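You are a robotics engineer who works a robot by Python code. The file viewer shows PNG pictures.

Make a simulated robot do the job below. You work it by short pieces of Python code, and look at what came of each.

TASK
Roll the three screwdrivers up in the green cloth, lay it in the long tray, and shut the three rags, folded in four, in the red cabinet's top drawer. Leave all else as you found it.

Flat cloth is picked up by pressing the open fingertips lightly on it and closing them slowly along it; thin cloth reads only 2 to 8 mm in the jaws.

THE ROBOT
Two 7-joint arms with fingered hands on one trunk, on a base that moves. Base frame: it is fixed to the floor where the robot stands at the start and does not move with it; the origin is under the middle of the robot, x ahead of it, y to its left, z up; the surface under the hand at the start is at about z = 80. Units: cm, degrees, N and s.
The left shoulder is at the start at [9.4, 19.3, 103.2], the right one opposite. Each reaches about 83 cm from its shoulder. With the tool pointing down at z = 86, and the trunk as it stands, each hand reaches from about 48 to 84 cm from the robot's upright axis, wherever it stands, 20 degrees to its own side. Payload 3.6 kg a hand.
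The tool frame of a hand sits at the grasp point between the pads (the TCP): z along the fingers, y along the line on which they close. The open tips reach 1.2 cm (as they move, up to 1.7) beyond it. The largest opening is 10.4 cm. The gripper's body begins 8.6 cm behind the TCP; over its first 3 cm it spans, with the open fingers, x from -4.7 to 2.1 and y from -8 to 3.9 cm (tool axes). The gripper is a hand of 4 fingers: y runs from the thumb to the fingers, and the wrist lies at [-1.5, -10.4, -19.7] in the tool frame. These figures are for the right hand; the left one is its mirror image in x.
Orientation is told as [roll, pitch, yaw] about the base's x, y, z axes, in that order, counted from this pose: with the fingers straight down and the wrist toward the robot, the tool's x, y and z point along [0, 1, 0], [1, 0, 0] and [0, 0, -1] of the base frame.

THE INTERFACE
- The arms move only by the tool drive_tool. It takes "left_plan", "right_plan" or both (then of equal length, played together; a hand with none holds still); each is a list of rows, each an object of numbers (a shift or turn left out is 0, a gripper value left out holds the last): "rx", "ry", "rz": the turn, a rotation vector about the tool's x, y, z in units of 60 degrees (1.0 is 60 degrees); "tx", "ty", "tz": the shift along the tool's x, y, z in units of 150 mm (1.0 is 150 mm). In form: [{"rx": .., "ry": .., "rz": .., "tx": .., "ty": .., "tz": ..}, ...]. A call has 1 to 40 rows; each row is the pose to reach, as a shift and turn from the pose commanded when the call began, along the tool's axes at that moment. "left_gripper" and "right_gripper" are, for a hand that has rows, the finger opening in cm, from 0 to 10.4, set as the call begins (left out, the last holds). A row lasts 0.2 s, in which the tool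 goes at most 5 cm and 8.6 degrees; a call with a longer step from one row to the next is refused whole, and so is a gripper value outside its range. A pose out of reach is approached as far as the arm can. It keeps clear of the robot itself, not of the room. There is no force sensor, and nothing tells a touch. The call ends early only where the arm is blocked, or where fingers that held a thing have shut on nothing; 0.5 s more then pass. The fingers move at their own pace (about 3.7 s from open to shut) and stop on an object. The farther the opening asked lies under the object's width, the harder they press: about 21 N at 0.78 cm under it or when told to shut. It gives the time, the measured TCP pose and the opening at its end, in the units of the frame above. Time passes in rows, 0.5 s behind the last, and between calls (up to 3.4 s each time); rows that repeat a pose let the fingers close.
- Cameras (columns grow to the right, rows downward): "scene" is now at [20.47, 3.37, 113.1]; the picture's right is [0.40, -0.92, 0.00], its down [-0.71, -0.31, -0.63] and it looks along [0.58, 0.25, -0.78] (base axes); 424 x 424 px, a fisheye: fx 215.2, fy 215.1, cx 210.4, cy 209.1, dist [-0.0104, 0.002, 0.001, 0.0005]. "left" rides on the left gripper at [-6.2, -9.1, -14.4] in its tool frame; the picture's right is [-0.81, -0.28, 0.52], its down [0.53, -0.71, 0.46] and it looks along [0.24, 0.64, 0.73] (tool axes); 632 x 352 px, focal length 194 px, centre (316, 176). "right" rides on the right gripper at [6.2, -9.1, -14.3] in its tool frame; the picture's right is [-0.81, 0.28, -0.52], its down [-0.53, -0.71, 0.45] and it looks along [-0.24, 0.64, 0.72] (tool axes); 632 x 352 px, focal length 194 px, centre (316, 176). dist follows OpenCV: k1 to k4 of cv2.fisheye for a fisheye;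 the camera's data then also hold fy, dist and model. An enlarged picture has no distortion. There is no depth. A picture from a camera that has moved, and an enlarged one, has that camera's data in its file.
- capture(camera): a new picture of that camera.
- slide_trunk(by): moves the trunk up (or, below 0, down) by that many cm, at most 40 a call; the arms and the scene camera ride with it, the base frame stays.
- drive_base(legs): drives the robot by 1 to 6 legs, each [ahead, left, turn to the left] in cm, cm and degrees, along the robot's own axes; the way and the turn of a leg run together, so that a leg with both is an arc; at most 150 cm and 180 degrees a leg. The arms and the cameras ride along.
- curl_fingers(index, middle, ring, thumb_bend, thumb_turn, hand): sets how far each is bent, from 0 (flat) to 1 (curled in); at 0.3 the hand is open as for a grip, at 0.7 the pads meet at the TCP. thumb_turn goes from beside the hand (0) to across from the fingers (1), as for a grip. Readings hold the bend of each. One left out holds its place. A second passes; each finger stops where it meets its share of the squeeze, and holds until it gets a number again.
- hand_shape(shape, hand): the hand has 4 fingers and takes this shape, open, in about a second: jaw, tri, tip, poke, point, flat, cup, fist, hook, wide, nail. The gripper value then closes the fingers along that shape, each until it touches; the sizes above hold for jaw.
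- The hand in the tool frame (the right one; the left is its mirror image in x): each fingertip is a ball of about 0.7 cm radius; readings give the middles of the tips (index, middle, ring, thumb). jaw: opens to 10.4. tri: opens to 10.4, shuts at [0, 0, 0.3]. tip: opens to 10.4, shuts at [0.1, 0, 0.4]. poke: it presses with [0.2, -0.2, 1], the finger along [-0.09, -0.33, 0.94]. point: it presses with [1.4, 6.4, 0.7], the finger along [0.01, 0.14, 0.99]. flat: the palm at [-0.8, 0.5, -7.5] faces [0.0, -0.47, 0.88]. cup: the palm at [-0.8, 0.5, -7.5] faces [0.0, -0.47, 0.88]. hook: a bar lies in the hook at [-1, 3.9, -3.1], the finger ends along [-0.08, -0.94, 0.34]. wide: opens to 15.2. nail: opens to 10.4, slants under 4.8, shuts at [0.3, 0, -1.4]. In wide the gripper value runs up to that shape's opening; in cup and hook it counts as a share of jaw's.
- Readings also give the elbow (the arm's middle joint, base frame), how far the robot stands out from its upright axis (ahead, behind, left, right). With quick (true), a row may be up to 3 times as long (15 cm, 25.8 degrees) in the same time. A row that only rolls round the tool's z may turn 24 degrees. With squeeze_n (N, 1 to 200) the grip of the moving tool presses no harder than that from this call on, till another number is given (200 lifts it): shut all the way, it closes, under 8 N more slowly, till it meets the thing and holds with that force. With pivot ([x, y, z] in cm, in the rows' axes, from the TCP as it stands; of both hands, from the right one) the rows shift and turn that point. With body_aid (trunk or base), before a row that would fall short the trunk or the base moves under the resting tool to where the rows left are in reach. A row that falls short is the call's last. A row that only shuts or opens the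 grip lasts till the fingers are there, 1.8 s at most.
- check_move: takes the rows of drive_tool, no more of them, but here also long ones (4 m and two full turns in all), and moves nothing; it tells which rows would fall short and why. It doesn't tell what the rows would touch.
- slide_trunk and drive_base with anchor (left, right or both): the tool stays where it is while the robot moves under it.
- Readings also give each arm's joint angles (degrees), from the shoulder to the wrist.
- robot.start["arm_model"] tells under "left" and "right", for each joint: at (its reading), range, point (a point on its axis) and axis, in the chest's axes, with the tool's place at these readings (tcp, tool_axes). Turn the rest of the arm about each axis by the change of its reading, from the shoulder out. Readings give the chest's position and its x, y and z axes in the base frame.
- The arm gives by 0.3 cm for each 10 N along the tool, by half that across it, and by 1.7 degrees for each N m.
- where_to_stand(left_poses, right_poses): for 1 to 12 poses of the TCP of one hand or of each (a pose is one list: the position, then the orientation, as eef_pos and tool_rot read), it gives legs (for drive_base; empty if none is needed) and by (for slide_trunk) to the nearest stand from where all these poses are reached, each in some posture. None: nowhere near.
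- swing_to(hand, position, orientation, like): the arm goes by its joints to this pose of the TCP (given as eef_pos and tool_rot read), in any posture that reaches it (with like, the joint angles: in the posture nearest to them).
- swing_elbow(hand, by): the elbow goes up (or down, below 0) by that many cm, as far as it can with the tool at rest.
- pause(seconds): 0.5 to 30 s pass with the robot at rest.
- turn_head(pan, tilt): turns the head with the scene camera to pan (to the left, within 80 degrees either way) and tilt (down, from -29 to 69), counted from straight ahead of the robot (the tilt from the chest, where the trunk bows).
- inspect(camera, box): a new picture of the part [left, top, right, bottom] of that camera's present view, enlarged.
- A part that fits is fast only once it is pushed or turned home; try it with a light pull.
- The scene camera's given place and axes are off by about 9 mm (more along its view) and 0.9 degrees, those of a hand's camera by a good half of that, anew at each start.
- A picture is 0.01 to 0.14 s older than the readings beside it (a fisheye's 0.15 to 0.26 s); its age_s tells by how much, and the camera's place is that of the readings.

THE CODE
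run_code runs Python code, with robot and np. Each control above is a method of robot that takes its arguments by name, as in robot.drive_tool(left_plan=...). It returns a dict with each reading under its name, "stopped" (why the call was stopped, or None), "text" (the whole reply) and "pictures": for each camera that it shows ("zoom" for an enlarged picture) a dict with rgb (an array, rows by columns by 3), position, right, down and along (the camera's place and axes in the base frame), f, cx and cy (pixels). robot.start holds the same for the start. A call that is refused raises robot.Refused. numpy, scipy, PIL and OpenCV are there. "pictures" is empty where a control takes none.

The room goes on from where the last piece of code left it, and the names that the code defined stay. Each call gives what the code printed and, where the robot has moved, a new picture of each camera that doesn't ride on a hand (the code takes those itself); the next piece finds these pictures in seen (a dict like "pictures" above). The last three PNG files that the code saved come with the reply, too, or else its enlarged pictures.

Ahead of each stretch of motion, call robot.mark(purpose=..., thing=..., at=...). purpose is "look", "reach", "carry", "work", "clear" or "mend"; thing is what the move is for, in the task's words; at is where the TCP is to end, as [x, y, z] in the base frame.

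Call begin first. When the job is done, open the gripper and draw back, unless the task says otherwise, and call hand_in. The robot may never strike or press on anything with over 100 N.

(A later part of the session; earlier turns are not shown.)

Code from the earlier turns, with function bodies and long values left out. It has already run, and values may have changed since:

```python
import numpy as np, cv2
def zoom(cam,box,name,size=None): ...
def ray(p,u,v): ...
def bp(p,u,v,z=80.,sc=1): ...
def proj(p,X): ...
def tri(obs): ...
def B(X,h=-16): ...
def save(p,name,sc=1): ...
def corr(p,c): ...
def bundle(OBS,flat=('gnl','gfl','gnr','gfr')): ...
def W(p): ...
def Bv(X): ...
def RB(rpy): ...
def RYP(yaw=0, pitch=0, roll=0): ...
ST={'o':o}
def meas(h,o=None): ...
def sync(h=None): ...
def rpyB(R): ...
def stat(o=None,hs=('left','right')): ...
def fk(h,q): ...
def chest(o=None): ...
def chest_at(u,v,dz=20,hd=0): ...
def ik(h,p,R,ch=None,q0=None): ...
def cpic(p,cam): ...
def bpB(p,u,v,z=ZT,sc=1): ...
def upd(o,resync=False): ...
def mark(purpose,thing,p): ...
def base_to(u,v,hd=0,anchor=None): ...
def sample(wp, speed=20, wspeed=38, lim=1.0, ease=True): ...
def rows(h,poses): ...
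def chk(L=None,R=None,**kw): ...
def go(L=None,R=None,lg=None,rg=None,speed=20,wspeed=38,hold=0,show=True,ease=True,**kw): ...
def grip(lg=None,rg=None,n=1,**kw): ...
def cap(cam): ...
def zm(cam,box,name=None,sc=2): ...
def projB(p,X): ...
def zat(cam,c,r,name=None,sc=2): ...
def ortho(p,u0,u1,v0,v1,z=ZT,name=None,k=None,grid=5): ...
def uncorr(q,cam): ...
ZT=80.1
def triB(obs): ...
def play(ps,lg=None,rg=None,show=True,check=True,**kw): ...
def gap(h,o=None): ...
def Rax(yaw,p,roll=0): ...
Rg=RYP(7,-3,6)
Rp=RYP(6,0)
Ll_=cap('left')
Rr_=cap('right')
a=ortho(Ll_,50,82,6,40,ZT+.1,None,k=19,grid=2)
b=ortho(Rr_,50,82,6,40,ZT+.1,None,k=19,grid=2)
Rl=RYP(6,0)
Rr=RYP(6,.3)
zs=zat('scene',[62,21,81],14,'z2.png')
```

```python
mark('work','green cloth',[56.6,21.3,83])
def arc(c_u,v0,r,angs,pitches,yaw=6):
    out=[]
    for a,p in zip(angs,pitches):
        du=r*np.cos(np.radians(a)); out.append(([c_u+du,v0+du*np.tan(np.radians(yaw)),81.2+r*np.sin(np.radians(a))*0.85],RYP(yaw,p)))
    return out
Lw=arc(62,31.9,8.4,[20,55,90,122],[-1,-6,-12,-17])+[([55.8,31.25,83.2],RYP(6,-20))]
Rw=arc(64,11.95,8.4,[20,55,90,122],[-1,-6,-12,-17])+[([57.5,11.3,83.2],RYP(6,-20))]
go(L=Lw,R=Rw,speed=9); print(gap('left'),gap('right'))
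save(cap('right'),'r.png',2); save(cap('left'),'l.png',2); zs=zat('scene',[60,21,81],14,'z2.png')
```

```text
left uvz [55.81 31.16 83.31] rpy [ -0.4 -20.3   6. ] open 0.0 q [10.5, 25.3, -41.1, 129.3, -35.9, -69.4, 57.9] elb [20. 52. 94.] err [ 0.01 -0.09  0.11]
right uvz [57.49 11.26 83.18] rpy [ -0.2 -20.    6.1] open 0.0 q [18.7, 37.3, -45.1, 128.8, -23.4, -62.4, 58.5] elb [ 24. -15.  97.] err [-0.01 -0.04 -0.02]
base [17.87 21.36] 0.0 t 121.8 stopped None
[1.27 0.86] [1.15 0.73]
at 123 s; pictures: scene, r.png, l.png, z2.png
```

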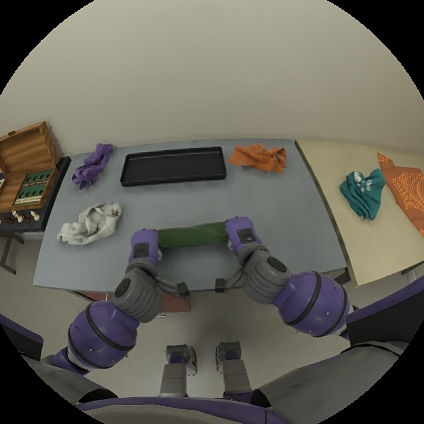

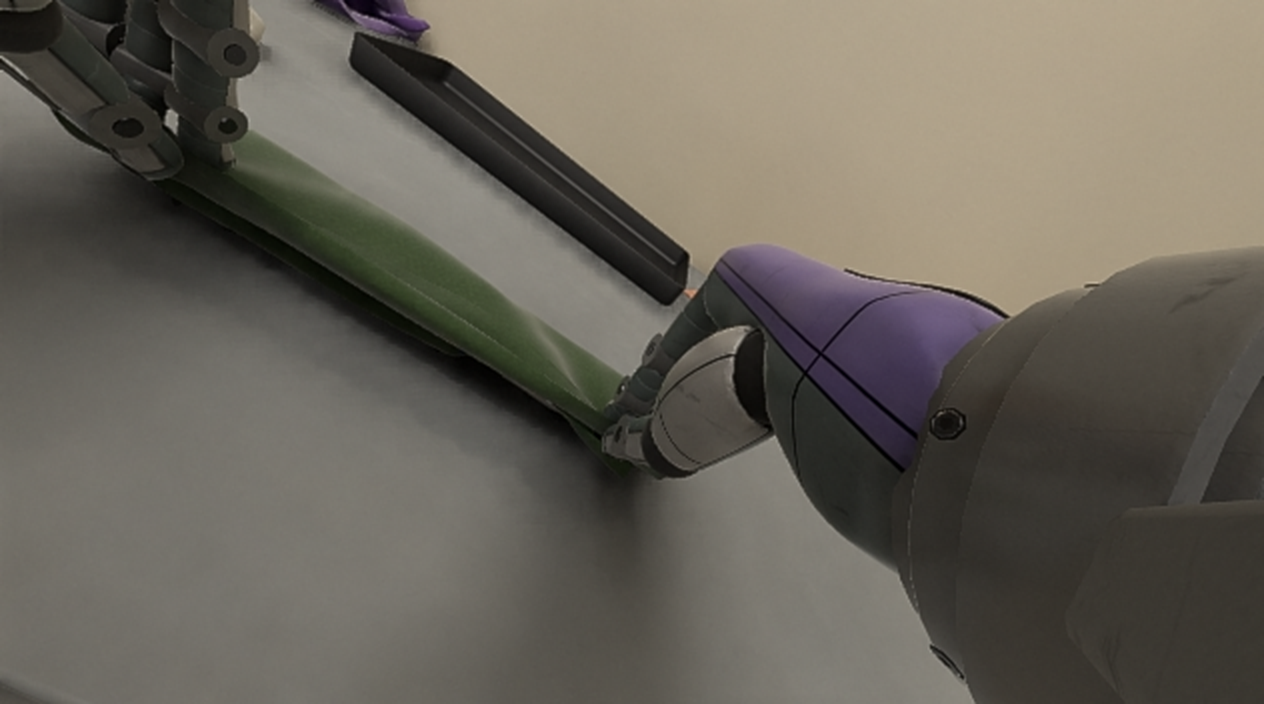

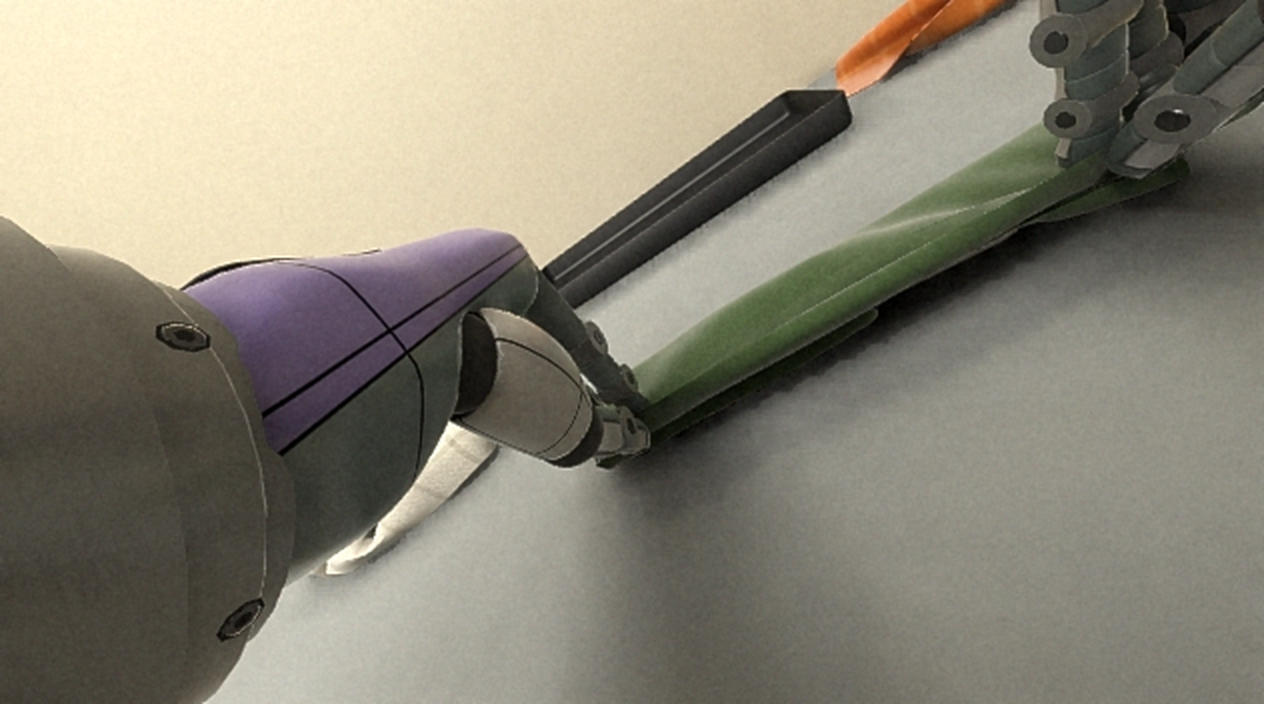

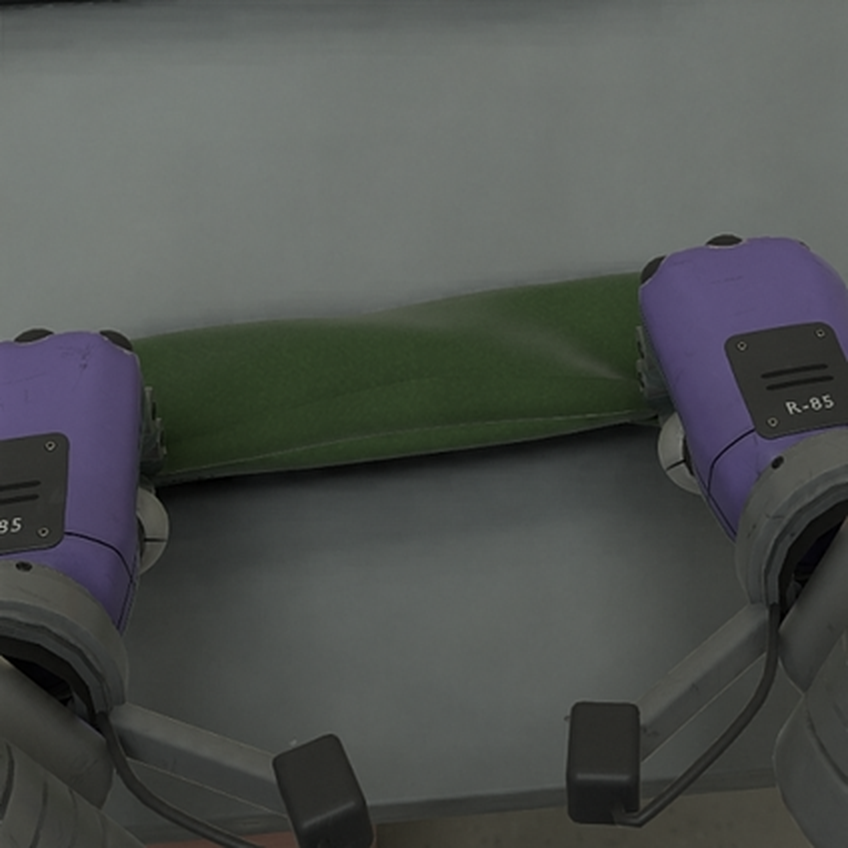

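```python
mark('work','green cloth',[51,21,81.7])
go(L=[([55.2,31.2,81.9],RYP(6,-10))],R=[([56.3,11.2,81.9],RYP(6,-10))],speed=3,wspeed=15,show=False)
go(L=[([54.4,31.1,81.65],RYP(6,-3),1.6),([50.2,30.7,81.5],RYP(6,3),5)],R=[([55.5,11.1,81.65],RYP(6,-3),1.6),([51.3,10.7,81.5],RYP(6,3),5)],lg=2.0,rg=2.0,wspeed=15)
save(cap('right'),'r.png',2); save(cap('left'),'l.png',2); zs=zat('scene',[60,21,81],14,'z2.png')
```

```text
left uvz [50.17 30.64 81.6 ] rpy [-0.2  2.6  6. ] open 2.23 q [13.2, 23.0, -38.2, 133.9, -13.6, -89.4, 48.1] elb [21. 51. 94.] err [-0.03 -0.06  0.1 ]
right uvz [51.27 10.63 81.51] rpy [-0.1  3.   6.1] open 2.09 q [22.5, 37.4, -44.1, 133.7, 0.9, -82.6, 50.0] elb [ 26. -15.  97.] err [-0.03 -0.07  0.01]
base [17.87 21.36] 0.0 t 127.2 stopped None
at 127 s; pictures: scene, r.png, l.png, z2.png
```

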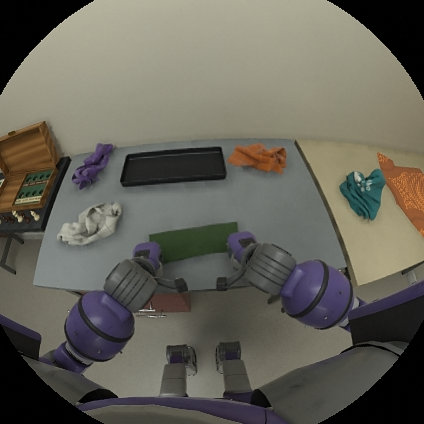

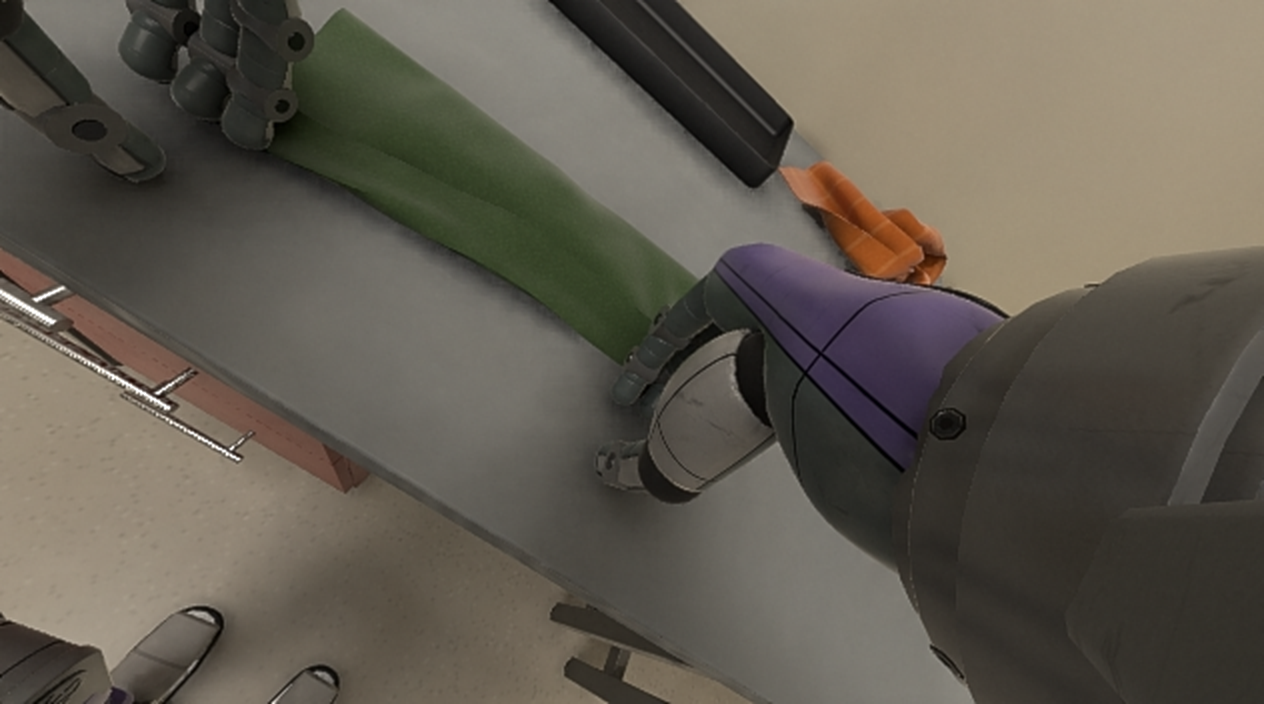

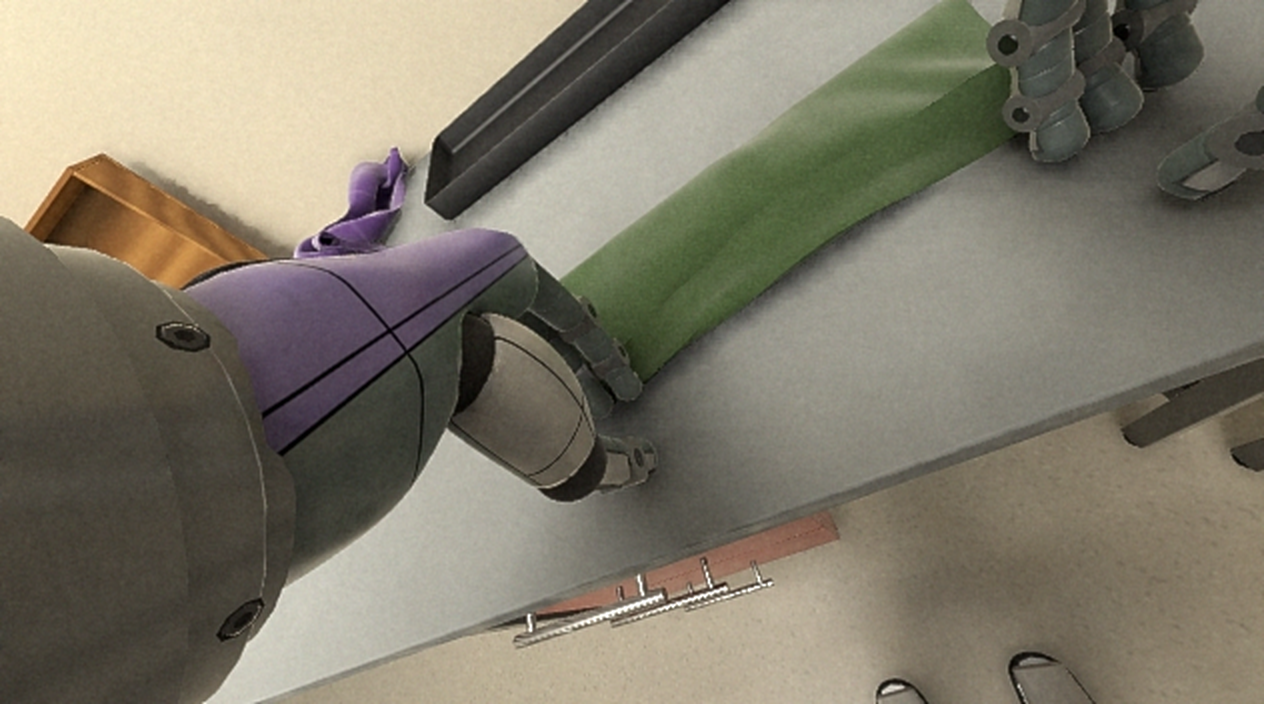

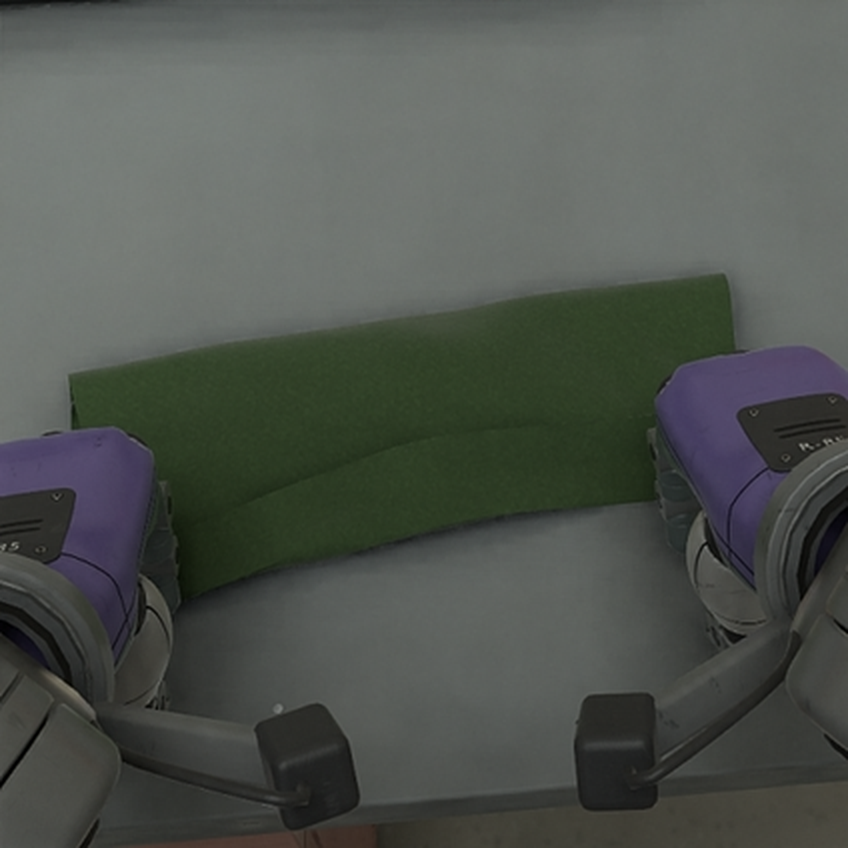

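```python
Ll_=cap('left'); Rr_=cap('right')
print('apex',[bpB(zs,u,v,80.5,2)[:2] for u,v in [(180,600),(270,570),(400,540),(530,512),(650,500)]])
print('free',[bpB(zs,u,v,81.4,2)[:2] for u,v in [(240,505),(330,468),(430,437),(540,425),(640,418)]])
print('far',[bpB(zs,u,v,81.2,2)[:2] for u,v in [(70,374),(200,347),(400,317),(560,292),(725,274)]])
zm('right',[110,0,340,200],'z1.png',2); zm('left',[280,0,540,200],'z2.png',2);
```

```text
apex [array([51.95, 29.77]), array([52.82, 26.6 ]), array([53.61, 21.89]), array([54.34, 17.08]), array([54.48, 12.6 ])]
free [array([55.01, 27.6 ]), array([56.22, 24.34]), array([57.2 , 20.61]), array([57.39, 16.47]), array([57.4 , 12.69])]
far [array([60.93, 34.26]), array([61.75, 29.35]), array([62.53, 21.58]), array([63.21, 15.19]), array([63.57,  8.5 ])]
at 127 s; pictures: z1.png, z2.png
```

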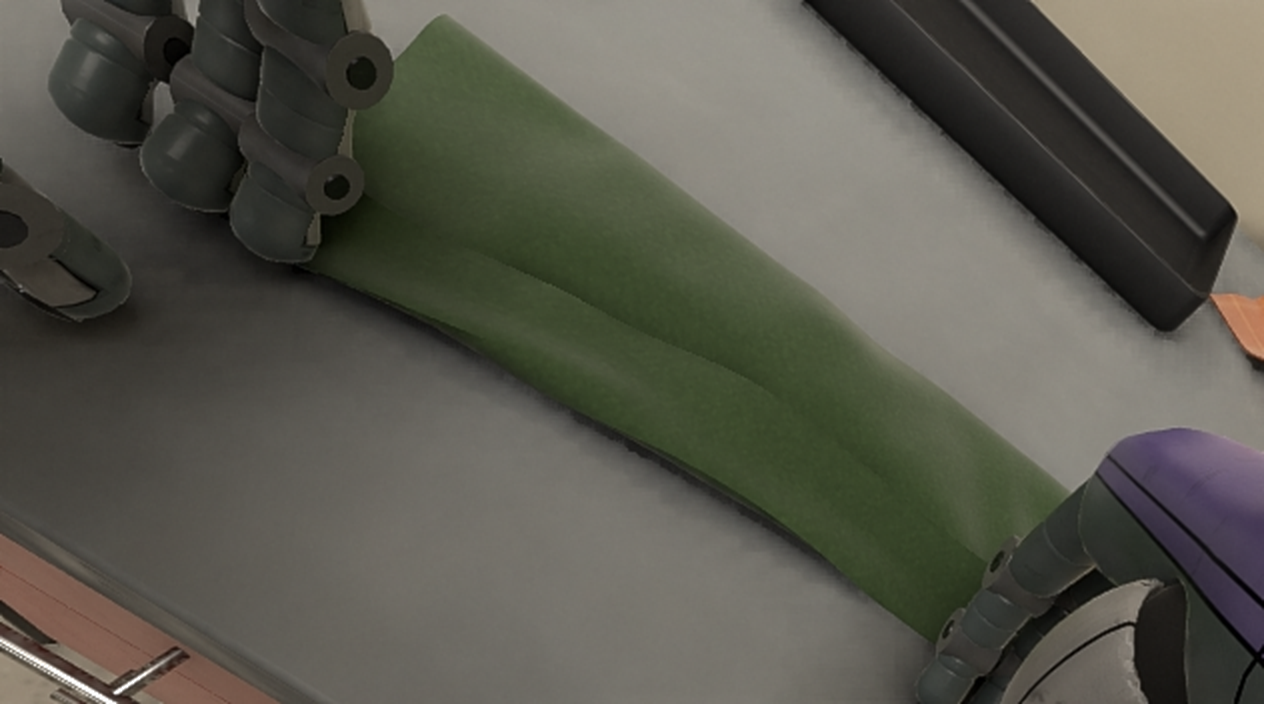

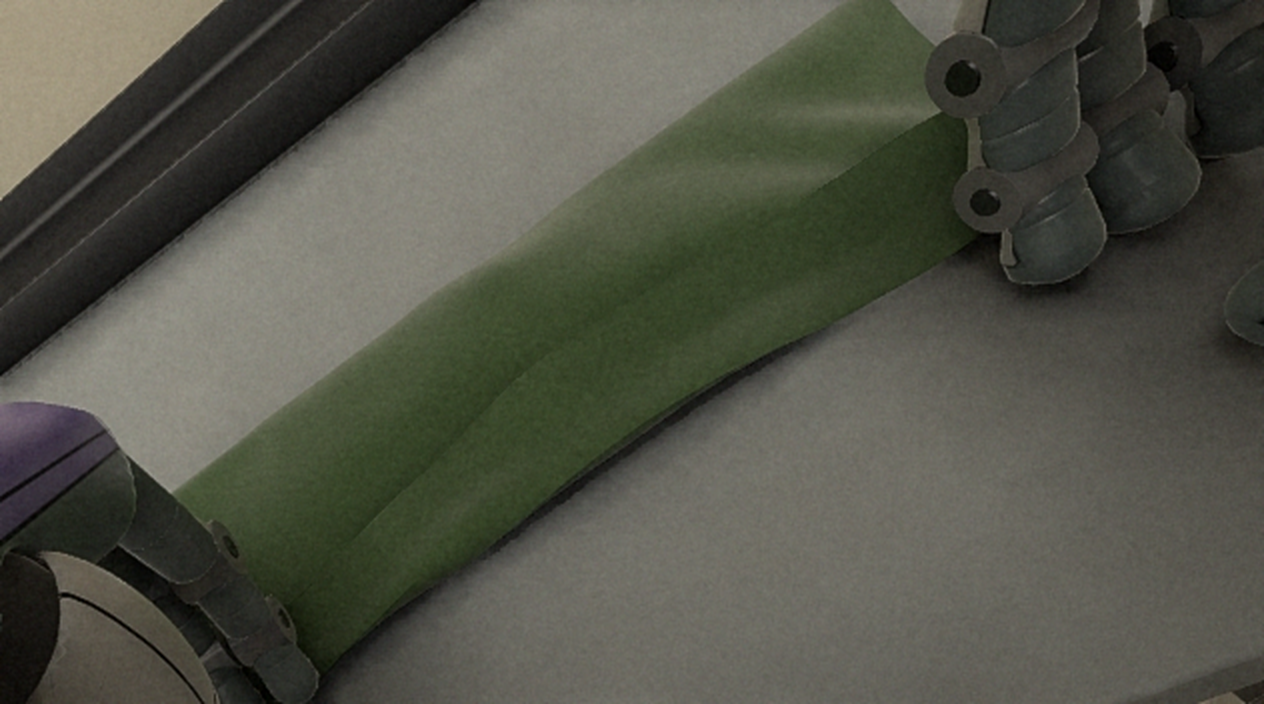

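```python
mark('work','green cloth',[47.8,20.5,81.6])
Rl=RYP(6,7,-7); Rr=RYP(6,7,7)
go(L=[([50.6,30.3,83],RYP(6,4,-2)),([52.6,28.3,83],Rl),([52.7,28.3,81.45],Rl,3)],R=[([51.8,11.2,83],RYP(6,4,2)),([54.7,13.4,83],Rr),([54.8,13.4,81.45],Rr,3)],speed=7)
go(L=[([49.5,28.0,81.45],Rl)],R=[([51.6,13.1,81.45],Rr)],speed=4)
zm('right',[110,0,340,220],'z1.png',2); zm('left',[280,0,540,220],'z2.png',2);zs=zat('scene',[60,21,81],14,'z3.png')
```

```text
left uvz [52.65 28.28 81.55] rpy [-7.1  7.1  5.8] open 2.23 q [17.8, 19.6, -34.2, 129.0, -3.0, -88.4, 47.8] elb [24. 50. 93.] err [-0.05 -0.02  0.1 ]
right uvz [54.86 13.31 81.54] rpy [6.7 7.2 6.3] open 2.12 q [29.5, 32.6, -41.4, 125.7, 13.0, -81.3, 48.2] elb [ 29. -13.  96.] err [ 0.06 -0.09  0.09]
base [17.87 21.36] 0.0 t 129.3 stopped None
left uvz [49.54 27.99 81.57] rpy [-7.1  7.   5.8] open 2.2 q [12.9, 20.5, -36.1, 133.3, -6.9, -88.5, 49.2] elb [21. 50. 93.] err [ 0.04 -0.01  0.12]
right uvz [51.68 13.05 81.6 ] rpy [6.7 7.1 6.3] open 2.09 q [24.6, 34.7, -41.8, 131.0, 9.8, -81.8, 50.1] elb [ 27. -14.  97.] err [ 0.08 -0.05  0.15]
base [17.87 21.36] 0.0 t 130.9 stopped None
at 131 s; pictures: scene, z1.png, z2.png, z3.png
```

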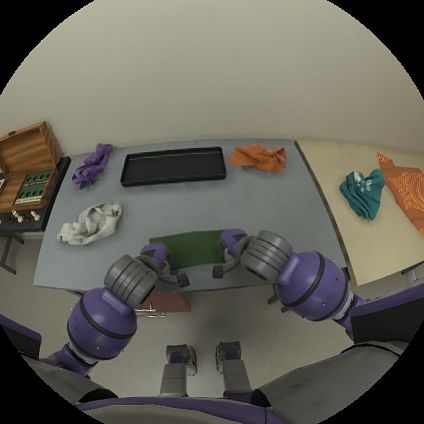

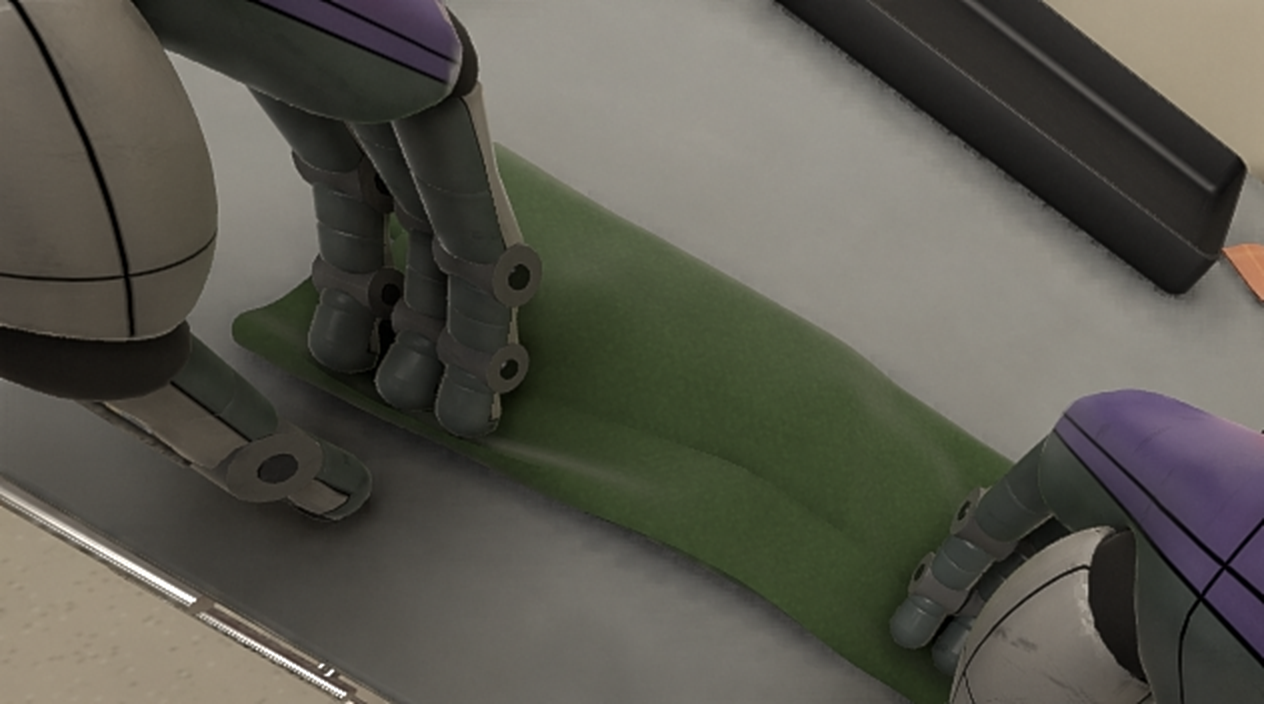

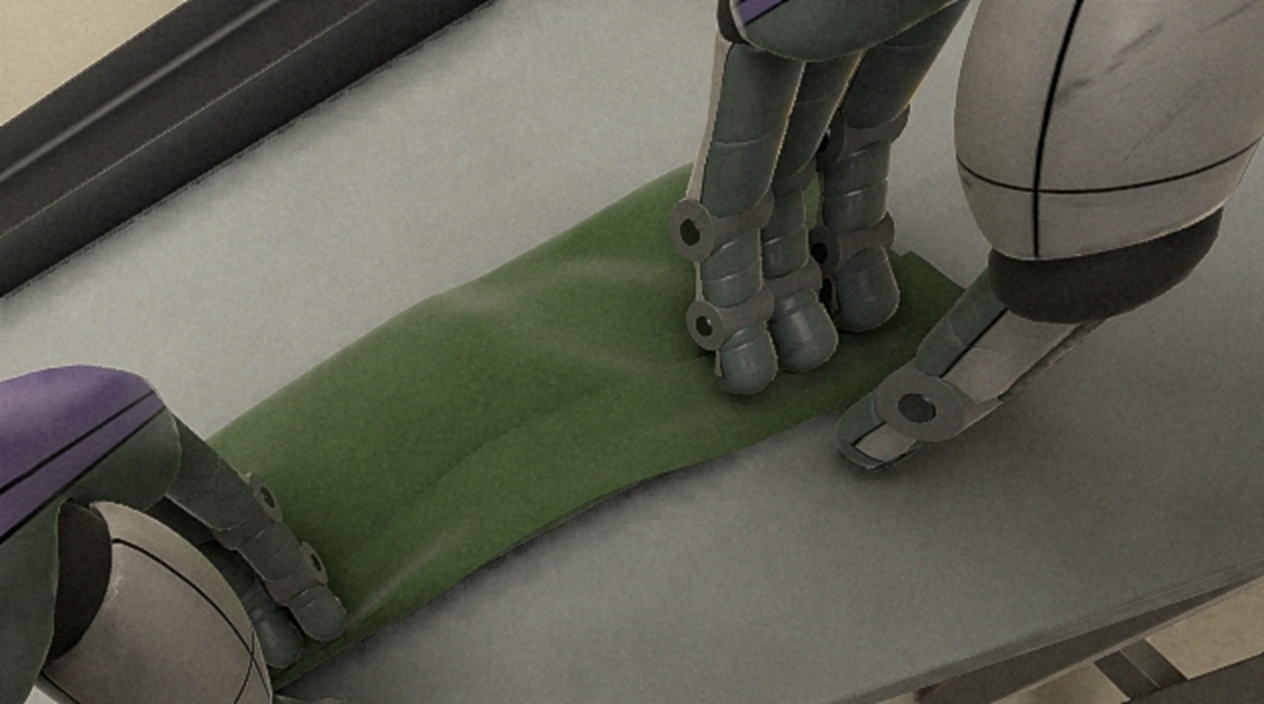

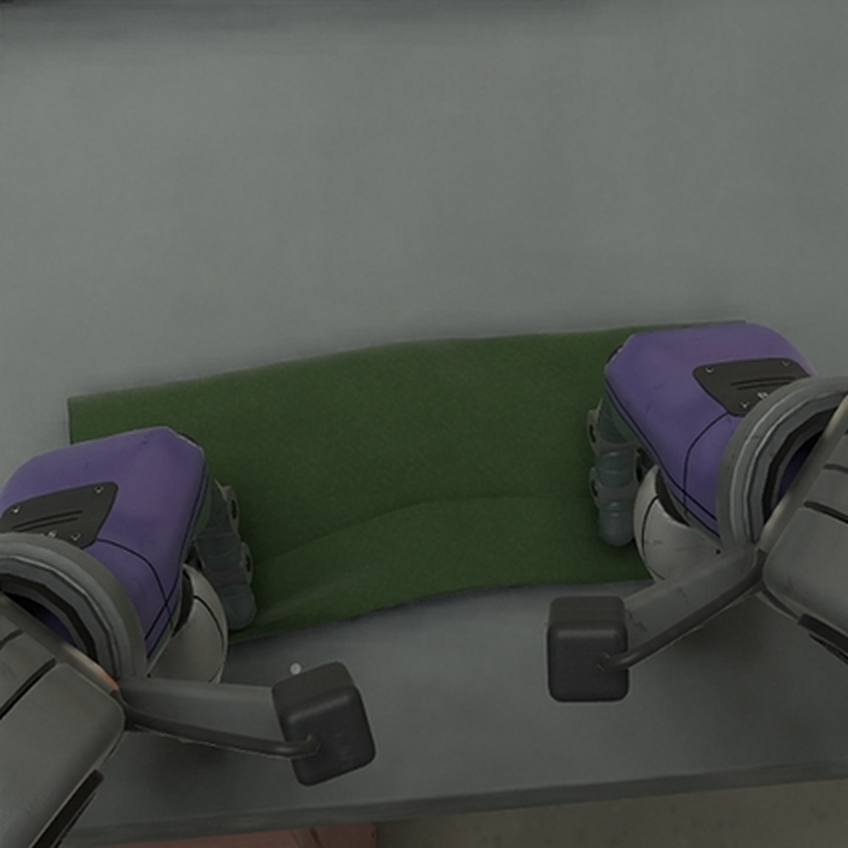

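```python
mark('reach','rolled green cloth',[58.6,22.2,81.3])
go(L=[([49.8,28,84],Rl,8),([54,25,86],RYP(5,3,-6)),([58.6,22.2,85.5],RYP(4,0,-6))],R=[([51.9,12.5,84],Rr,8),([55,5,87],RYP(6,0,3)),([58,-2,89],RYP(6,-5,0))],lg=7.2,speed=11,hold=2)
Ll_=cap('left'); Rr_=cap('right'); save(Ll_,'l.png',2); zm('right',[0,0,300,170],'r.png',2)
zt=zat('scene',[88,28,82],20); ortho(zt,76,104,4,52,ZT+2.8,'z1.png',grid=2);
```

```text
left uvz [58.62 22.22 85.61] rpy [-6.4  0.   3.7] open 7.02 q [31.8, 12.1, -43.0, 122.0, -8.2, -91.9, 49.5] elb [31. 45. 93.] err [0.02 0.02 0.11]
right uvz [58.07 -2.03 89.07] rpy [-0.1 -5.   6.1] open 2.15 q [18.4, 60.9, -20.6, 135.2, 23.2, -64.6, 47.5] elb [ 25. -25. 107.] err [ 0.07 -0.03  0.07]
base [17.87 21.36] 0.0 t 133.6 stopped None
at 134 s; pictures: scene, l.png, r.png, z1.png
```

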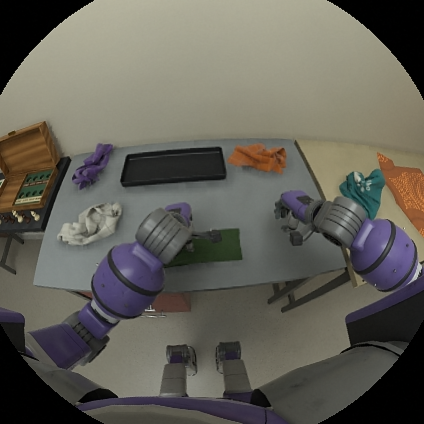

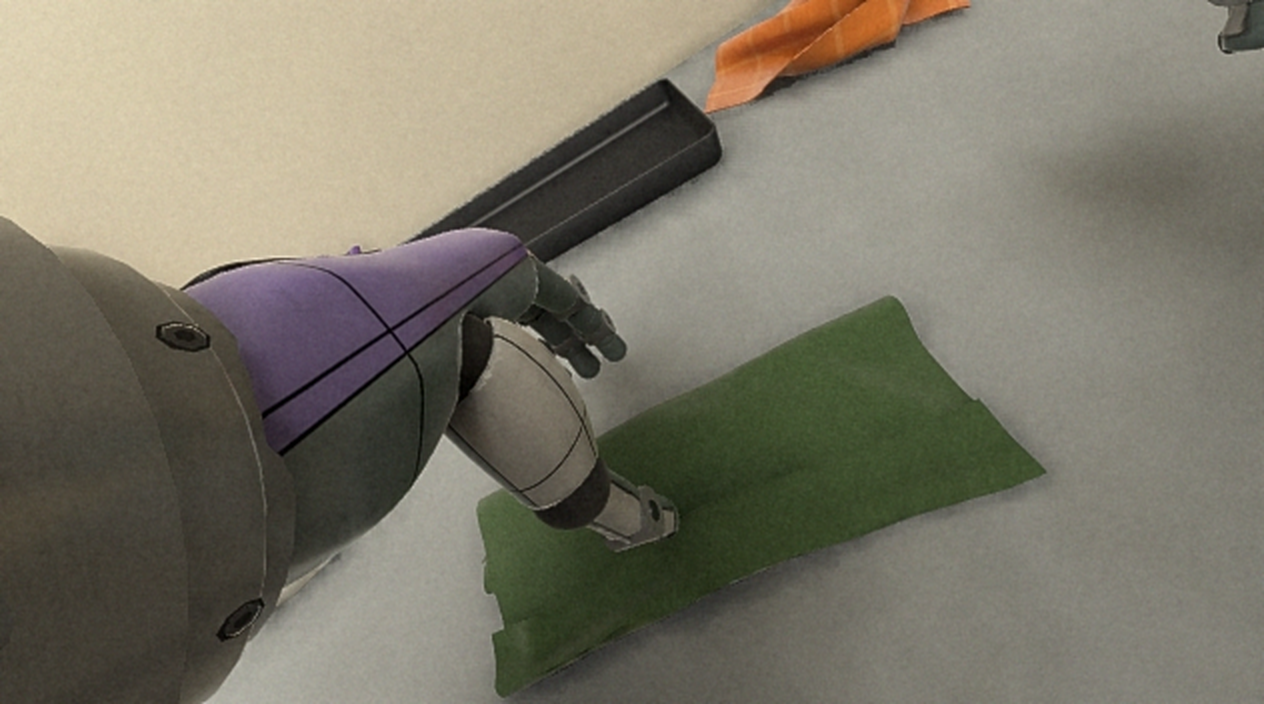

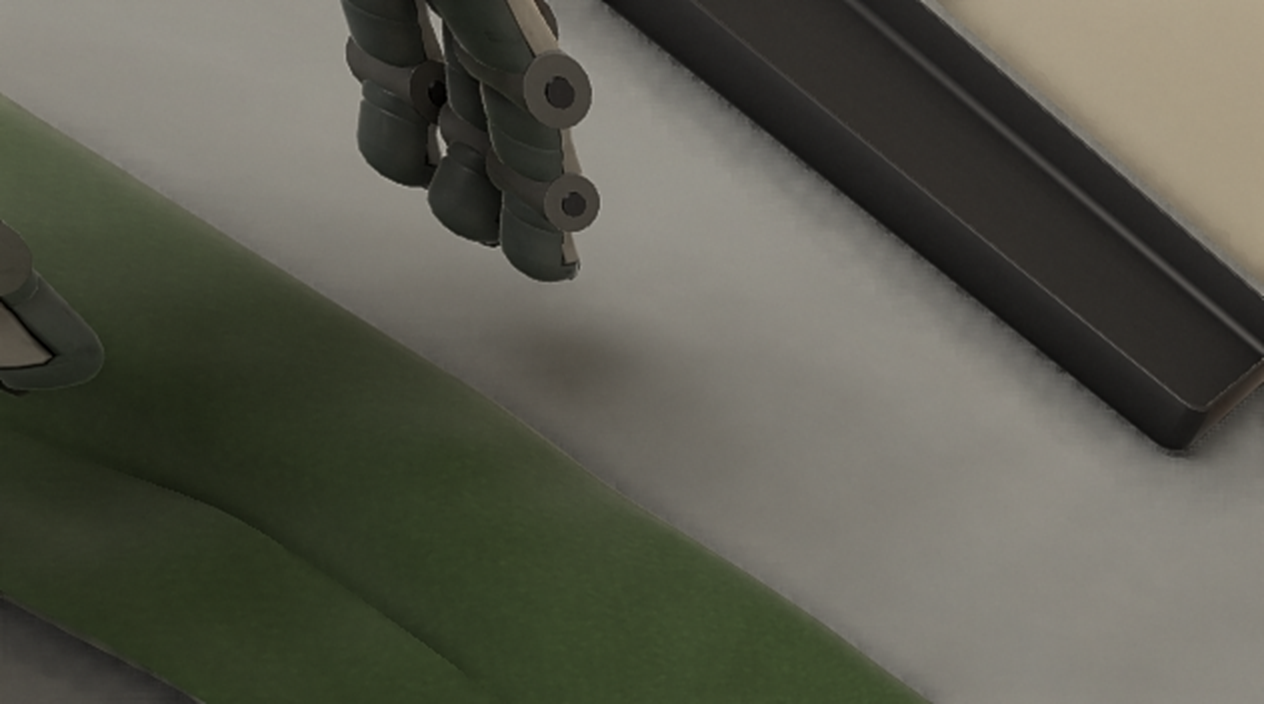

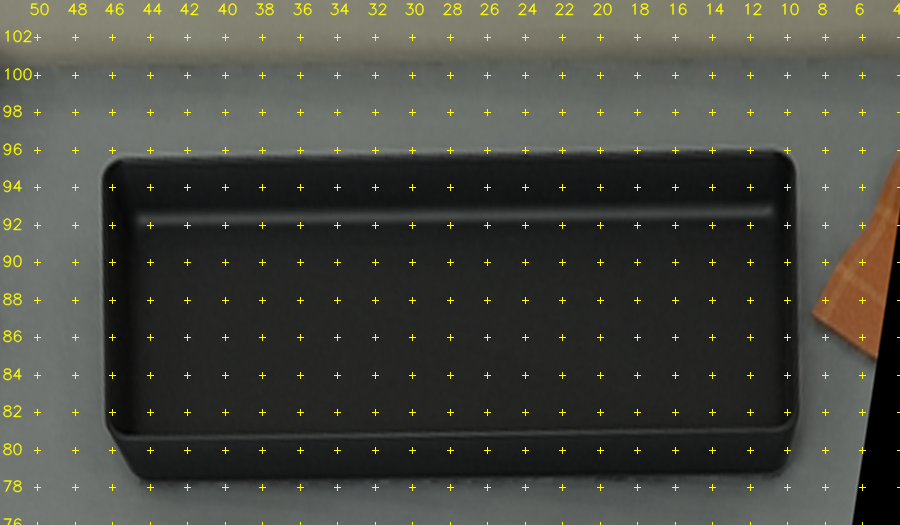

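```python
ortho(Ll_,46,66,5,39,ZT+.6,'z1.png',grid=2,k=32)
zm('left',[220,230,320,352],'z2.png',2)
zs=zat('scene',[57,14,81],8,'z3.png')
```

```text
at 134 s; pictures: z1.png, z2.png, z3.png
```

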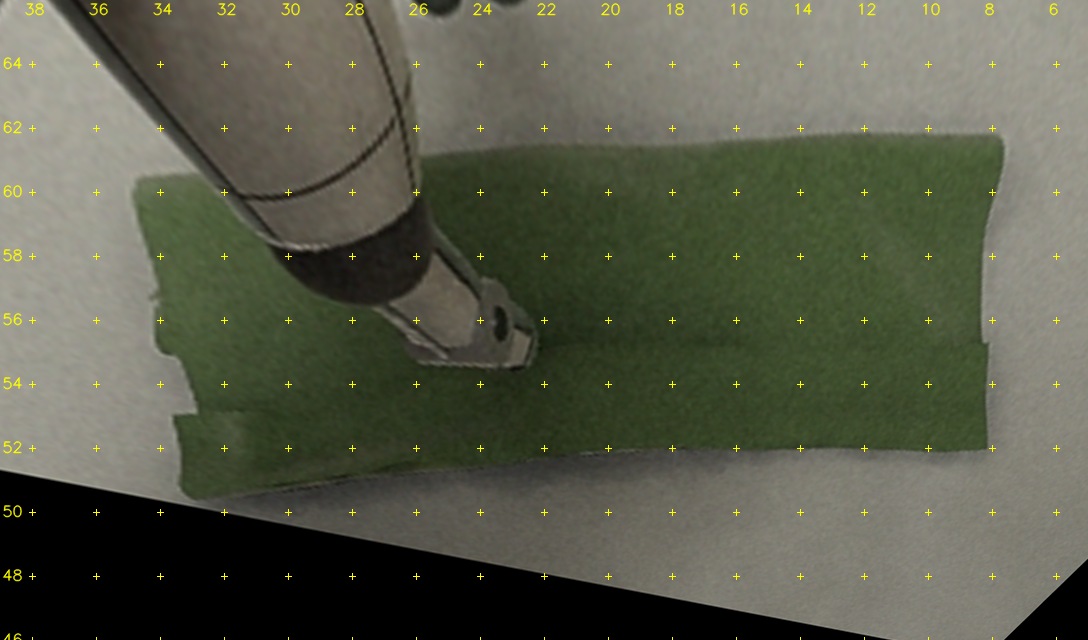

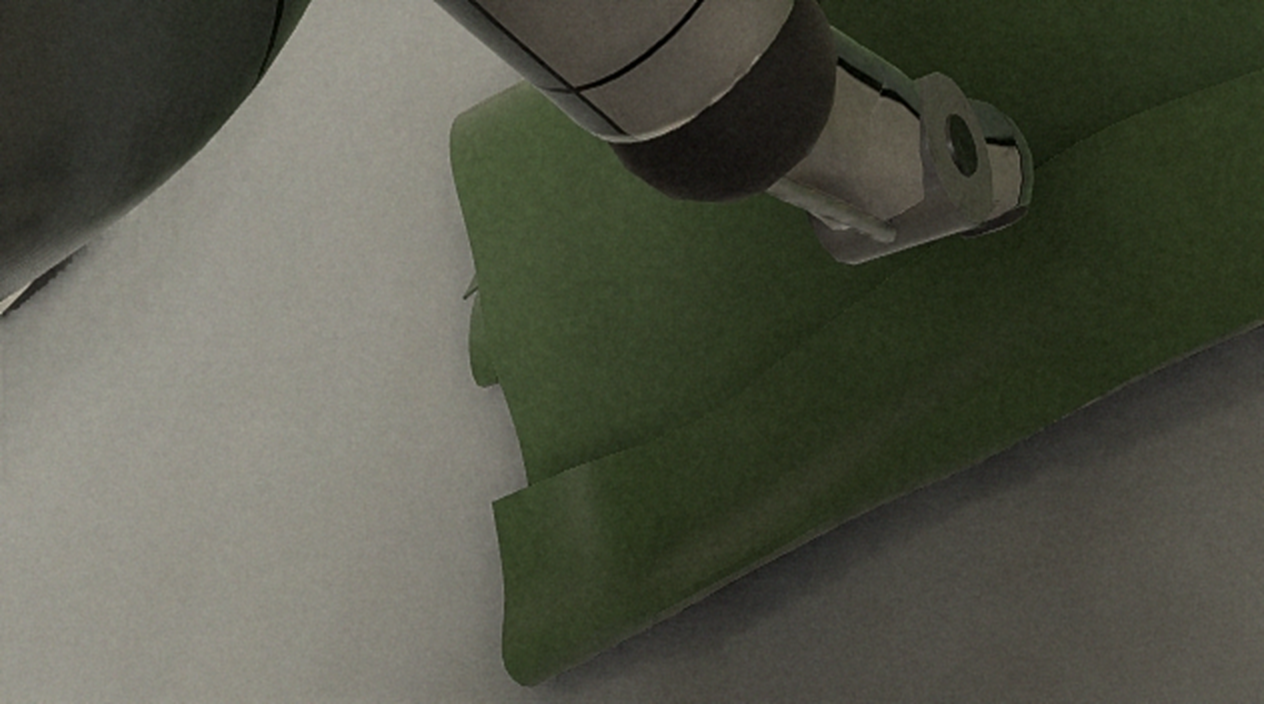

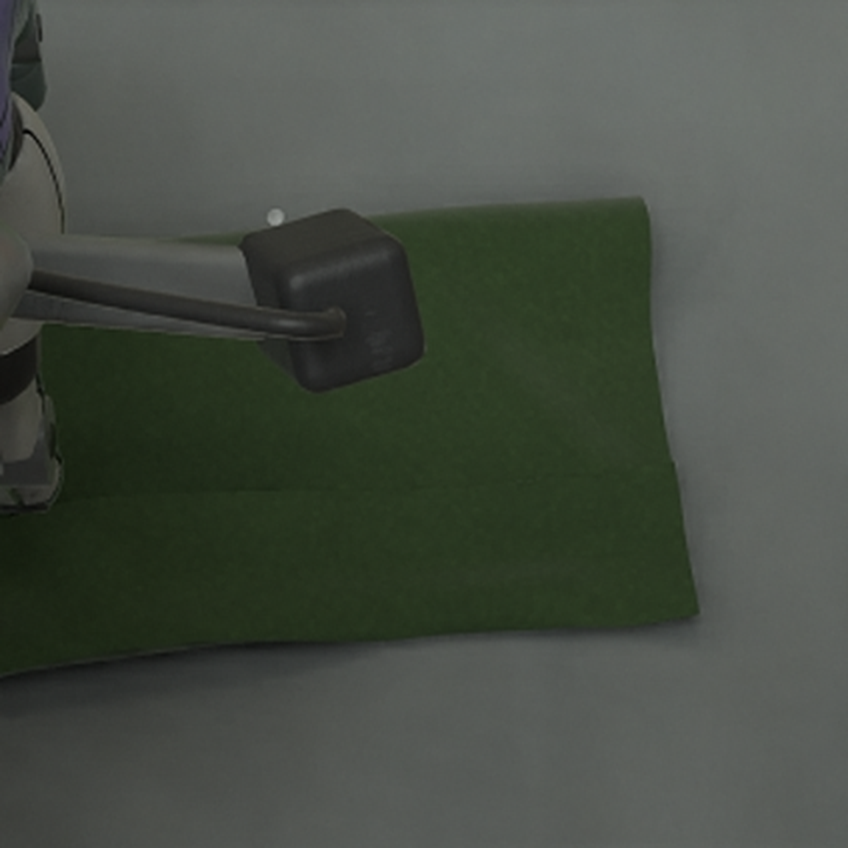

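```python
Rg=RYP(3,-1,-6)
go(L=[([59.0,22.2,83],Rg,5),([59.0,22.2,81.3],Rg,3)],lg=5.8)
grip(lg=0,squeeze_n=9); print(ST['o']['left_fingertips'])
zm('right',[0,0,300,170],'r.png',2); save(cap('left'),'l.png',2)
```

```text
left uvz [59.02 22.17 81.44] rpy [-6.  -1.2  2.9] open 5.74 q [29.2, 13.4, -44.1, 116.0, -10.5, -82.4, 51.1] elb [29. 46. 93.] err [ 0.02 -0.03  0.14]
base [17.87 21.36] 0.0 t 135.3 stopped None
left uvz [58.98 22.14 81.5 ] rpy [-6.1 -1.2  2.9] open 1.25 q [29.2, 13.4, -44.1, 116.1, -10.4, -82.5, 51.1] elb [29. 46. 93.] err [-0.02 -0.06  0.2 ]
base [17.87 21.36] 0.0 t 138.2 stopped None
[[-0.69, 0.49, 0.52], [1.2, 0.56, 0.49], [2.77, 0.16, 0.14], [-0.04, -3.61, 0.32]]
at 139 s; pictures: scene, r.png, l.png
```

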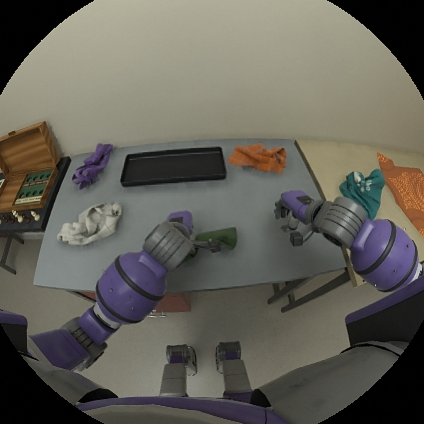

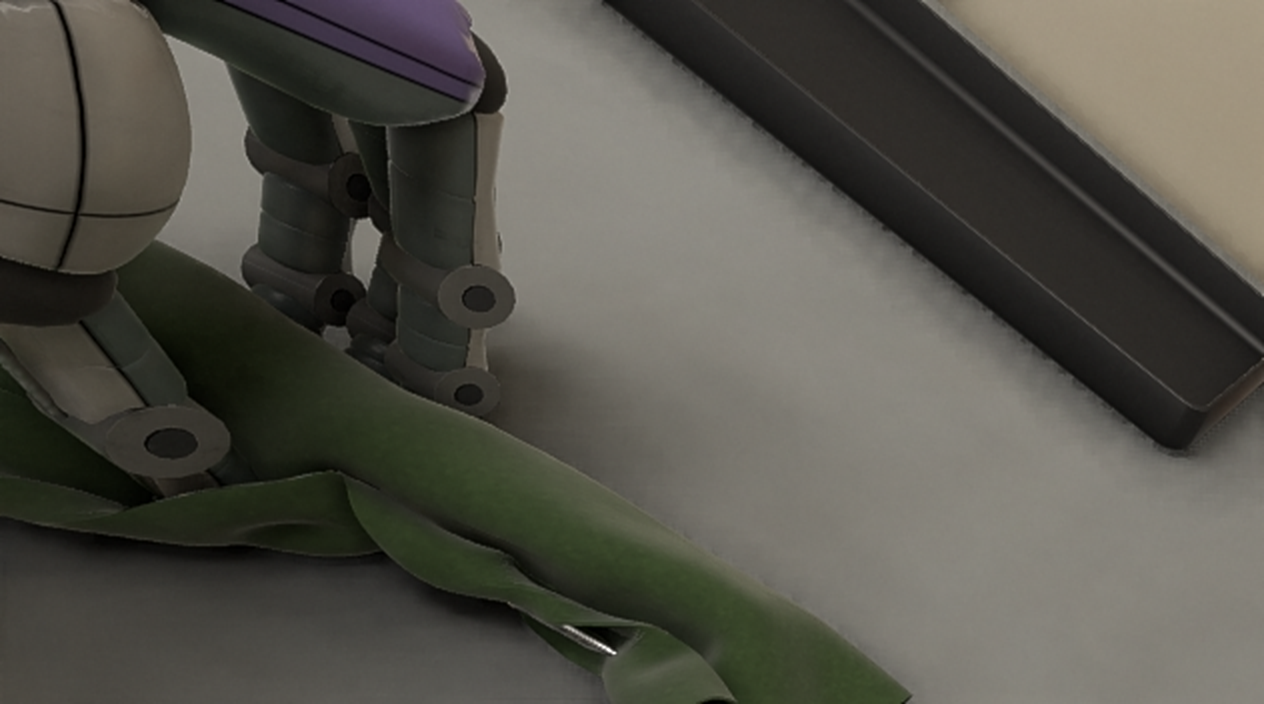

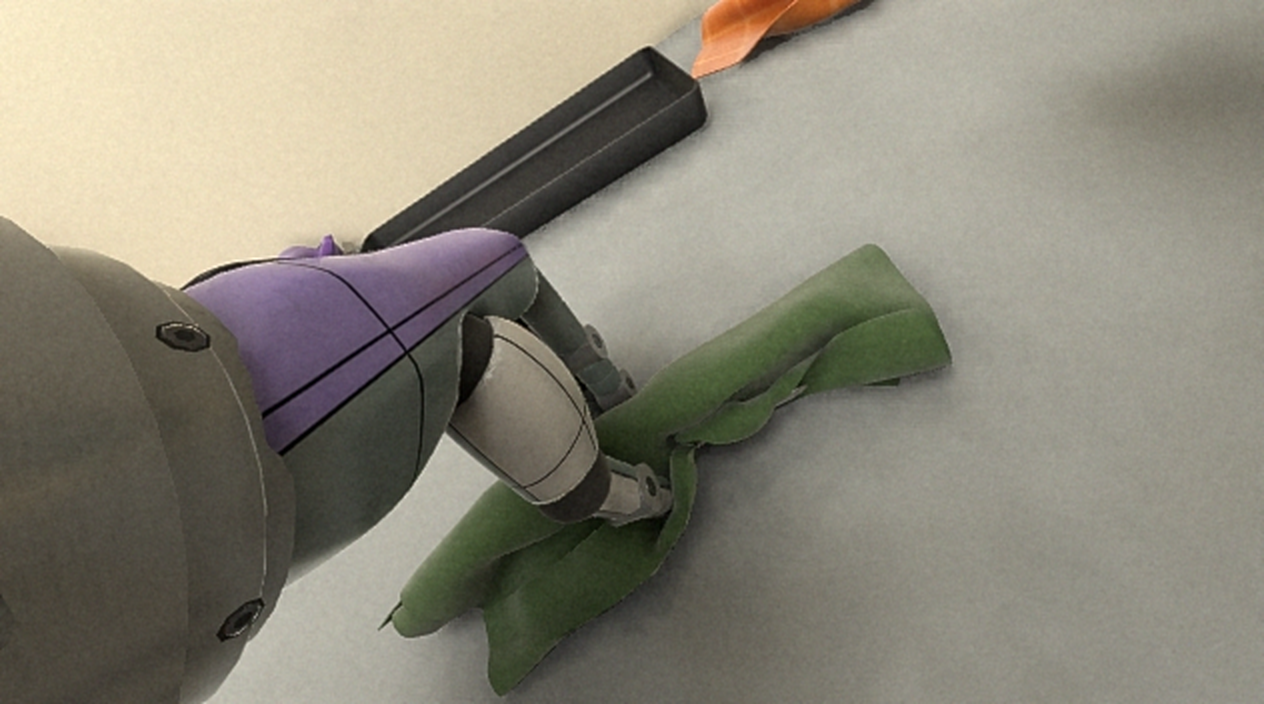

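```python
Ll_=cap('left'); ortho(Ll_,46,66,5,39,ZT+1,'z1.png',grid=2,k=32)
zm('left',[320,110,490,250],'z2.png',2)
zm('right',[60,110,330,260],'z3.png',2);
```

```text
at 144 s; pictures: z1.png, z2.png, z3.png
```

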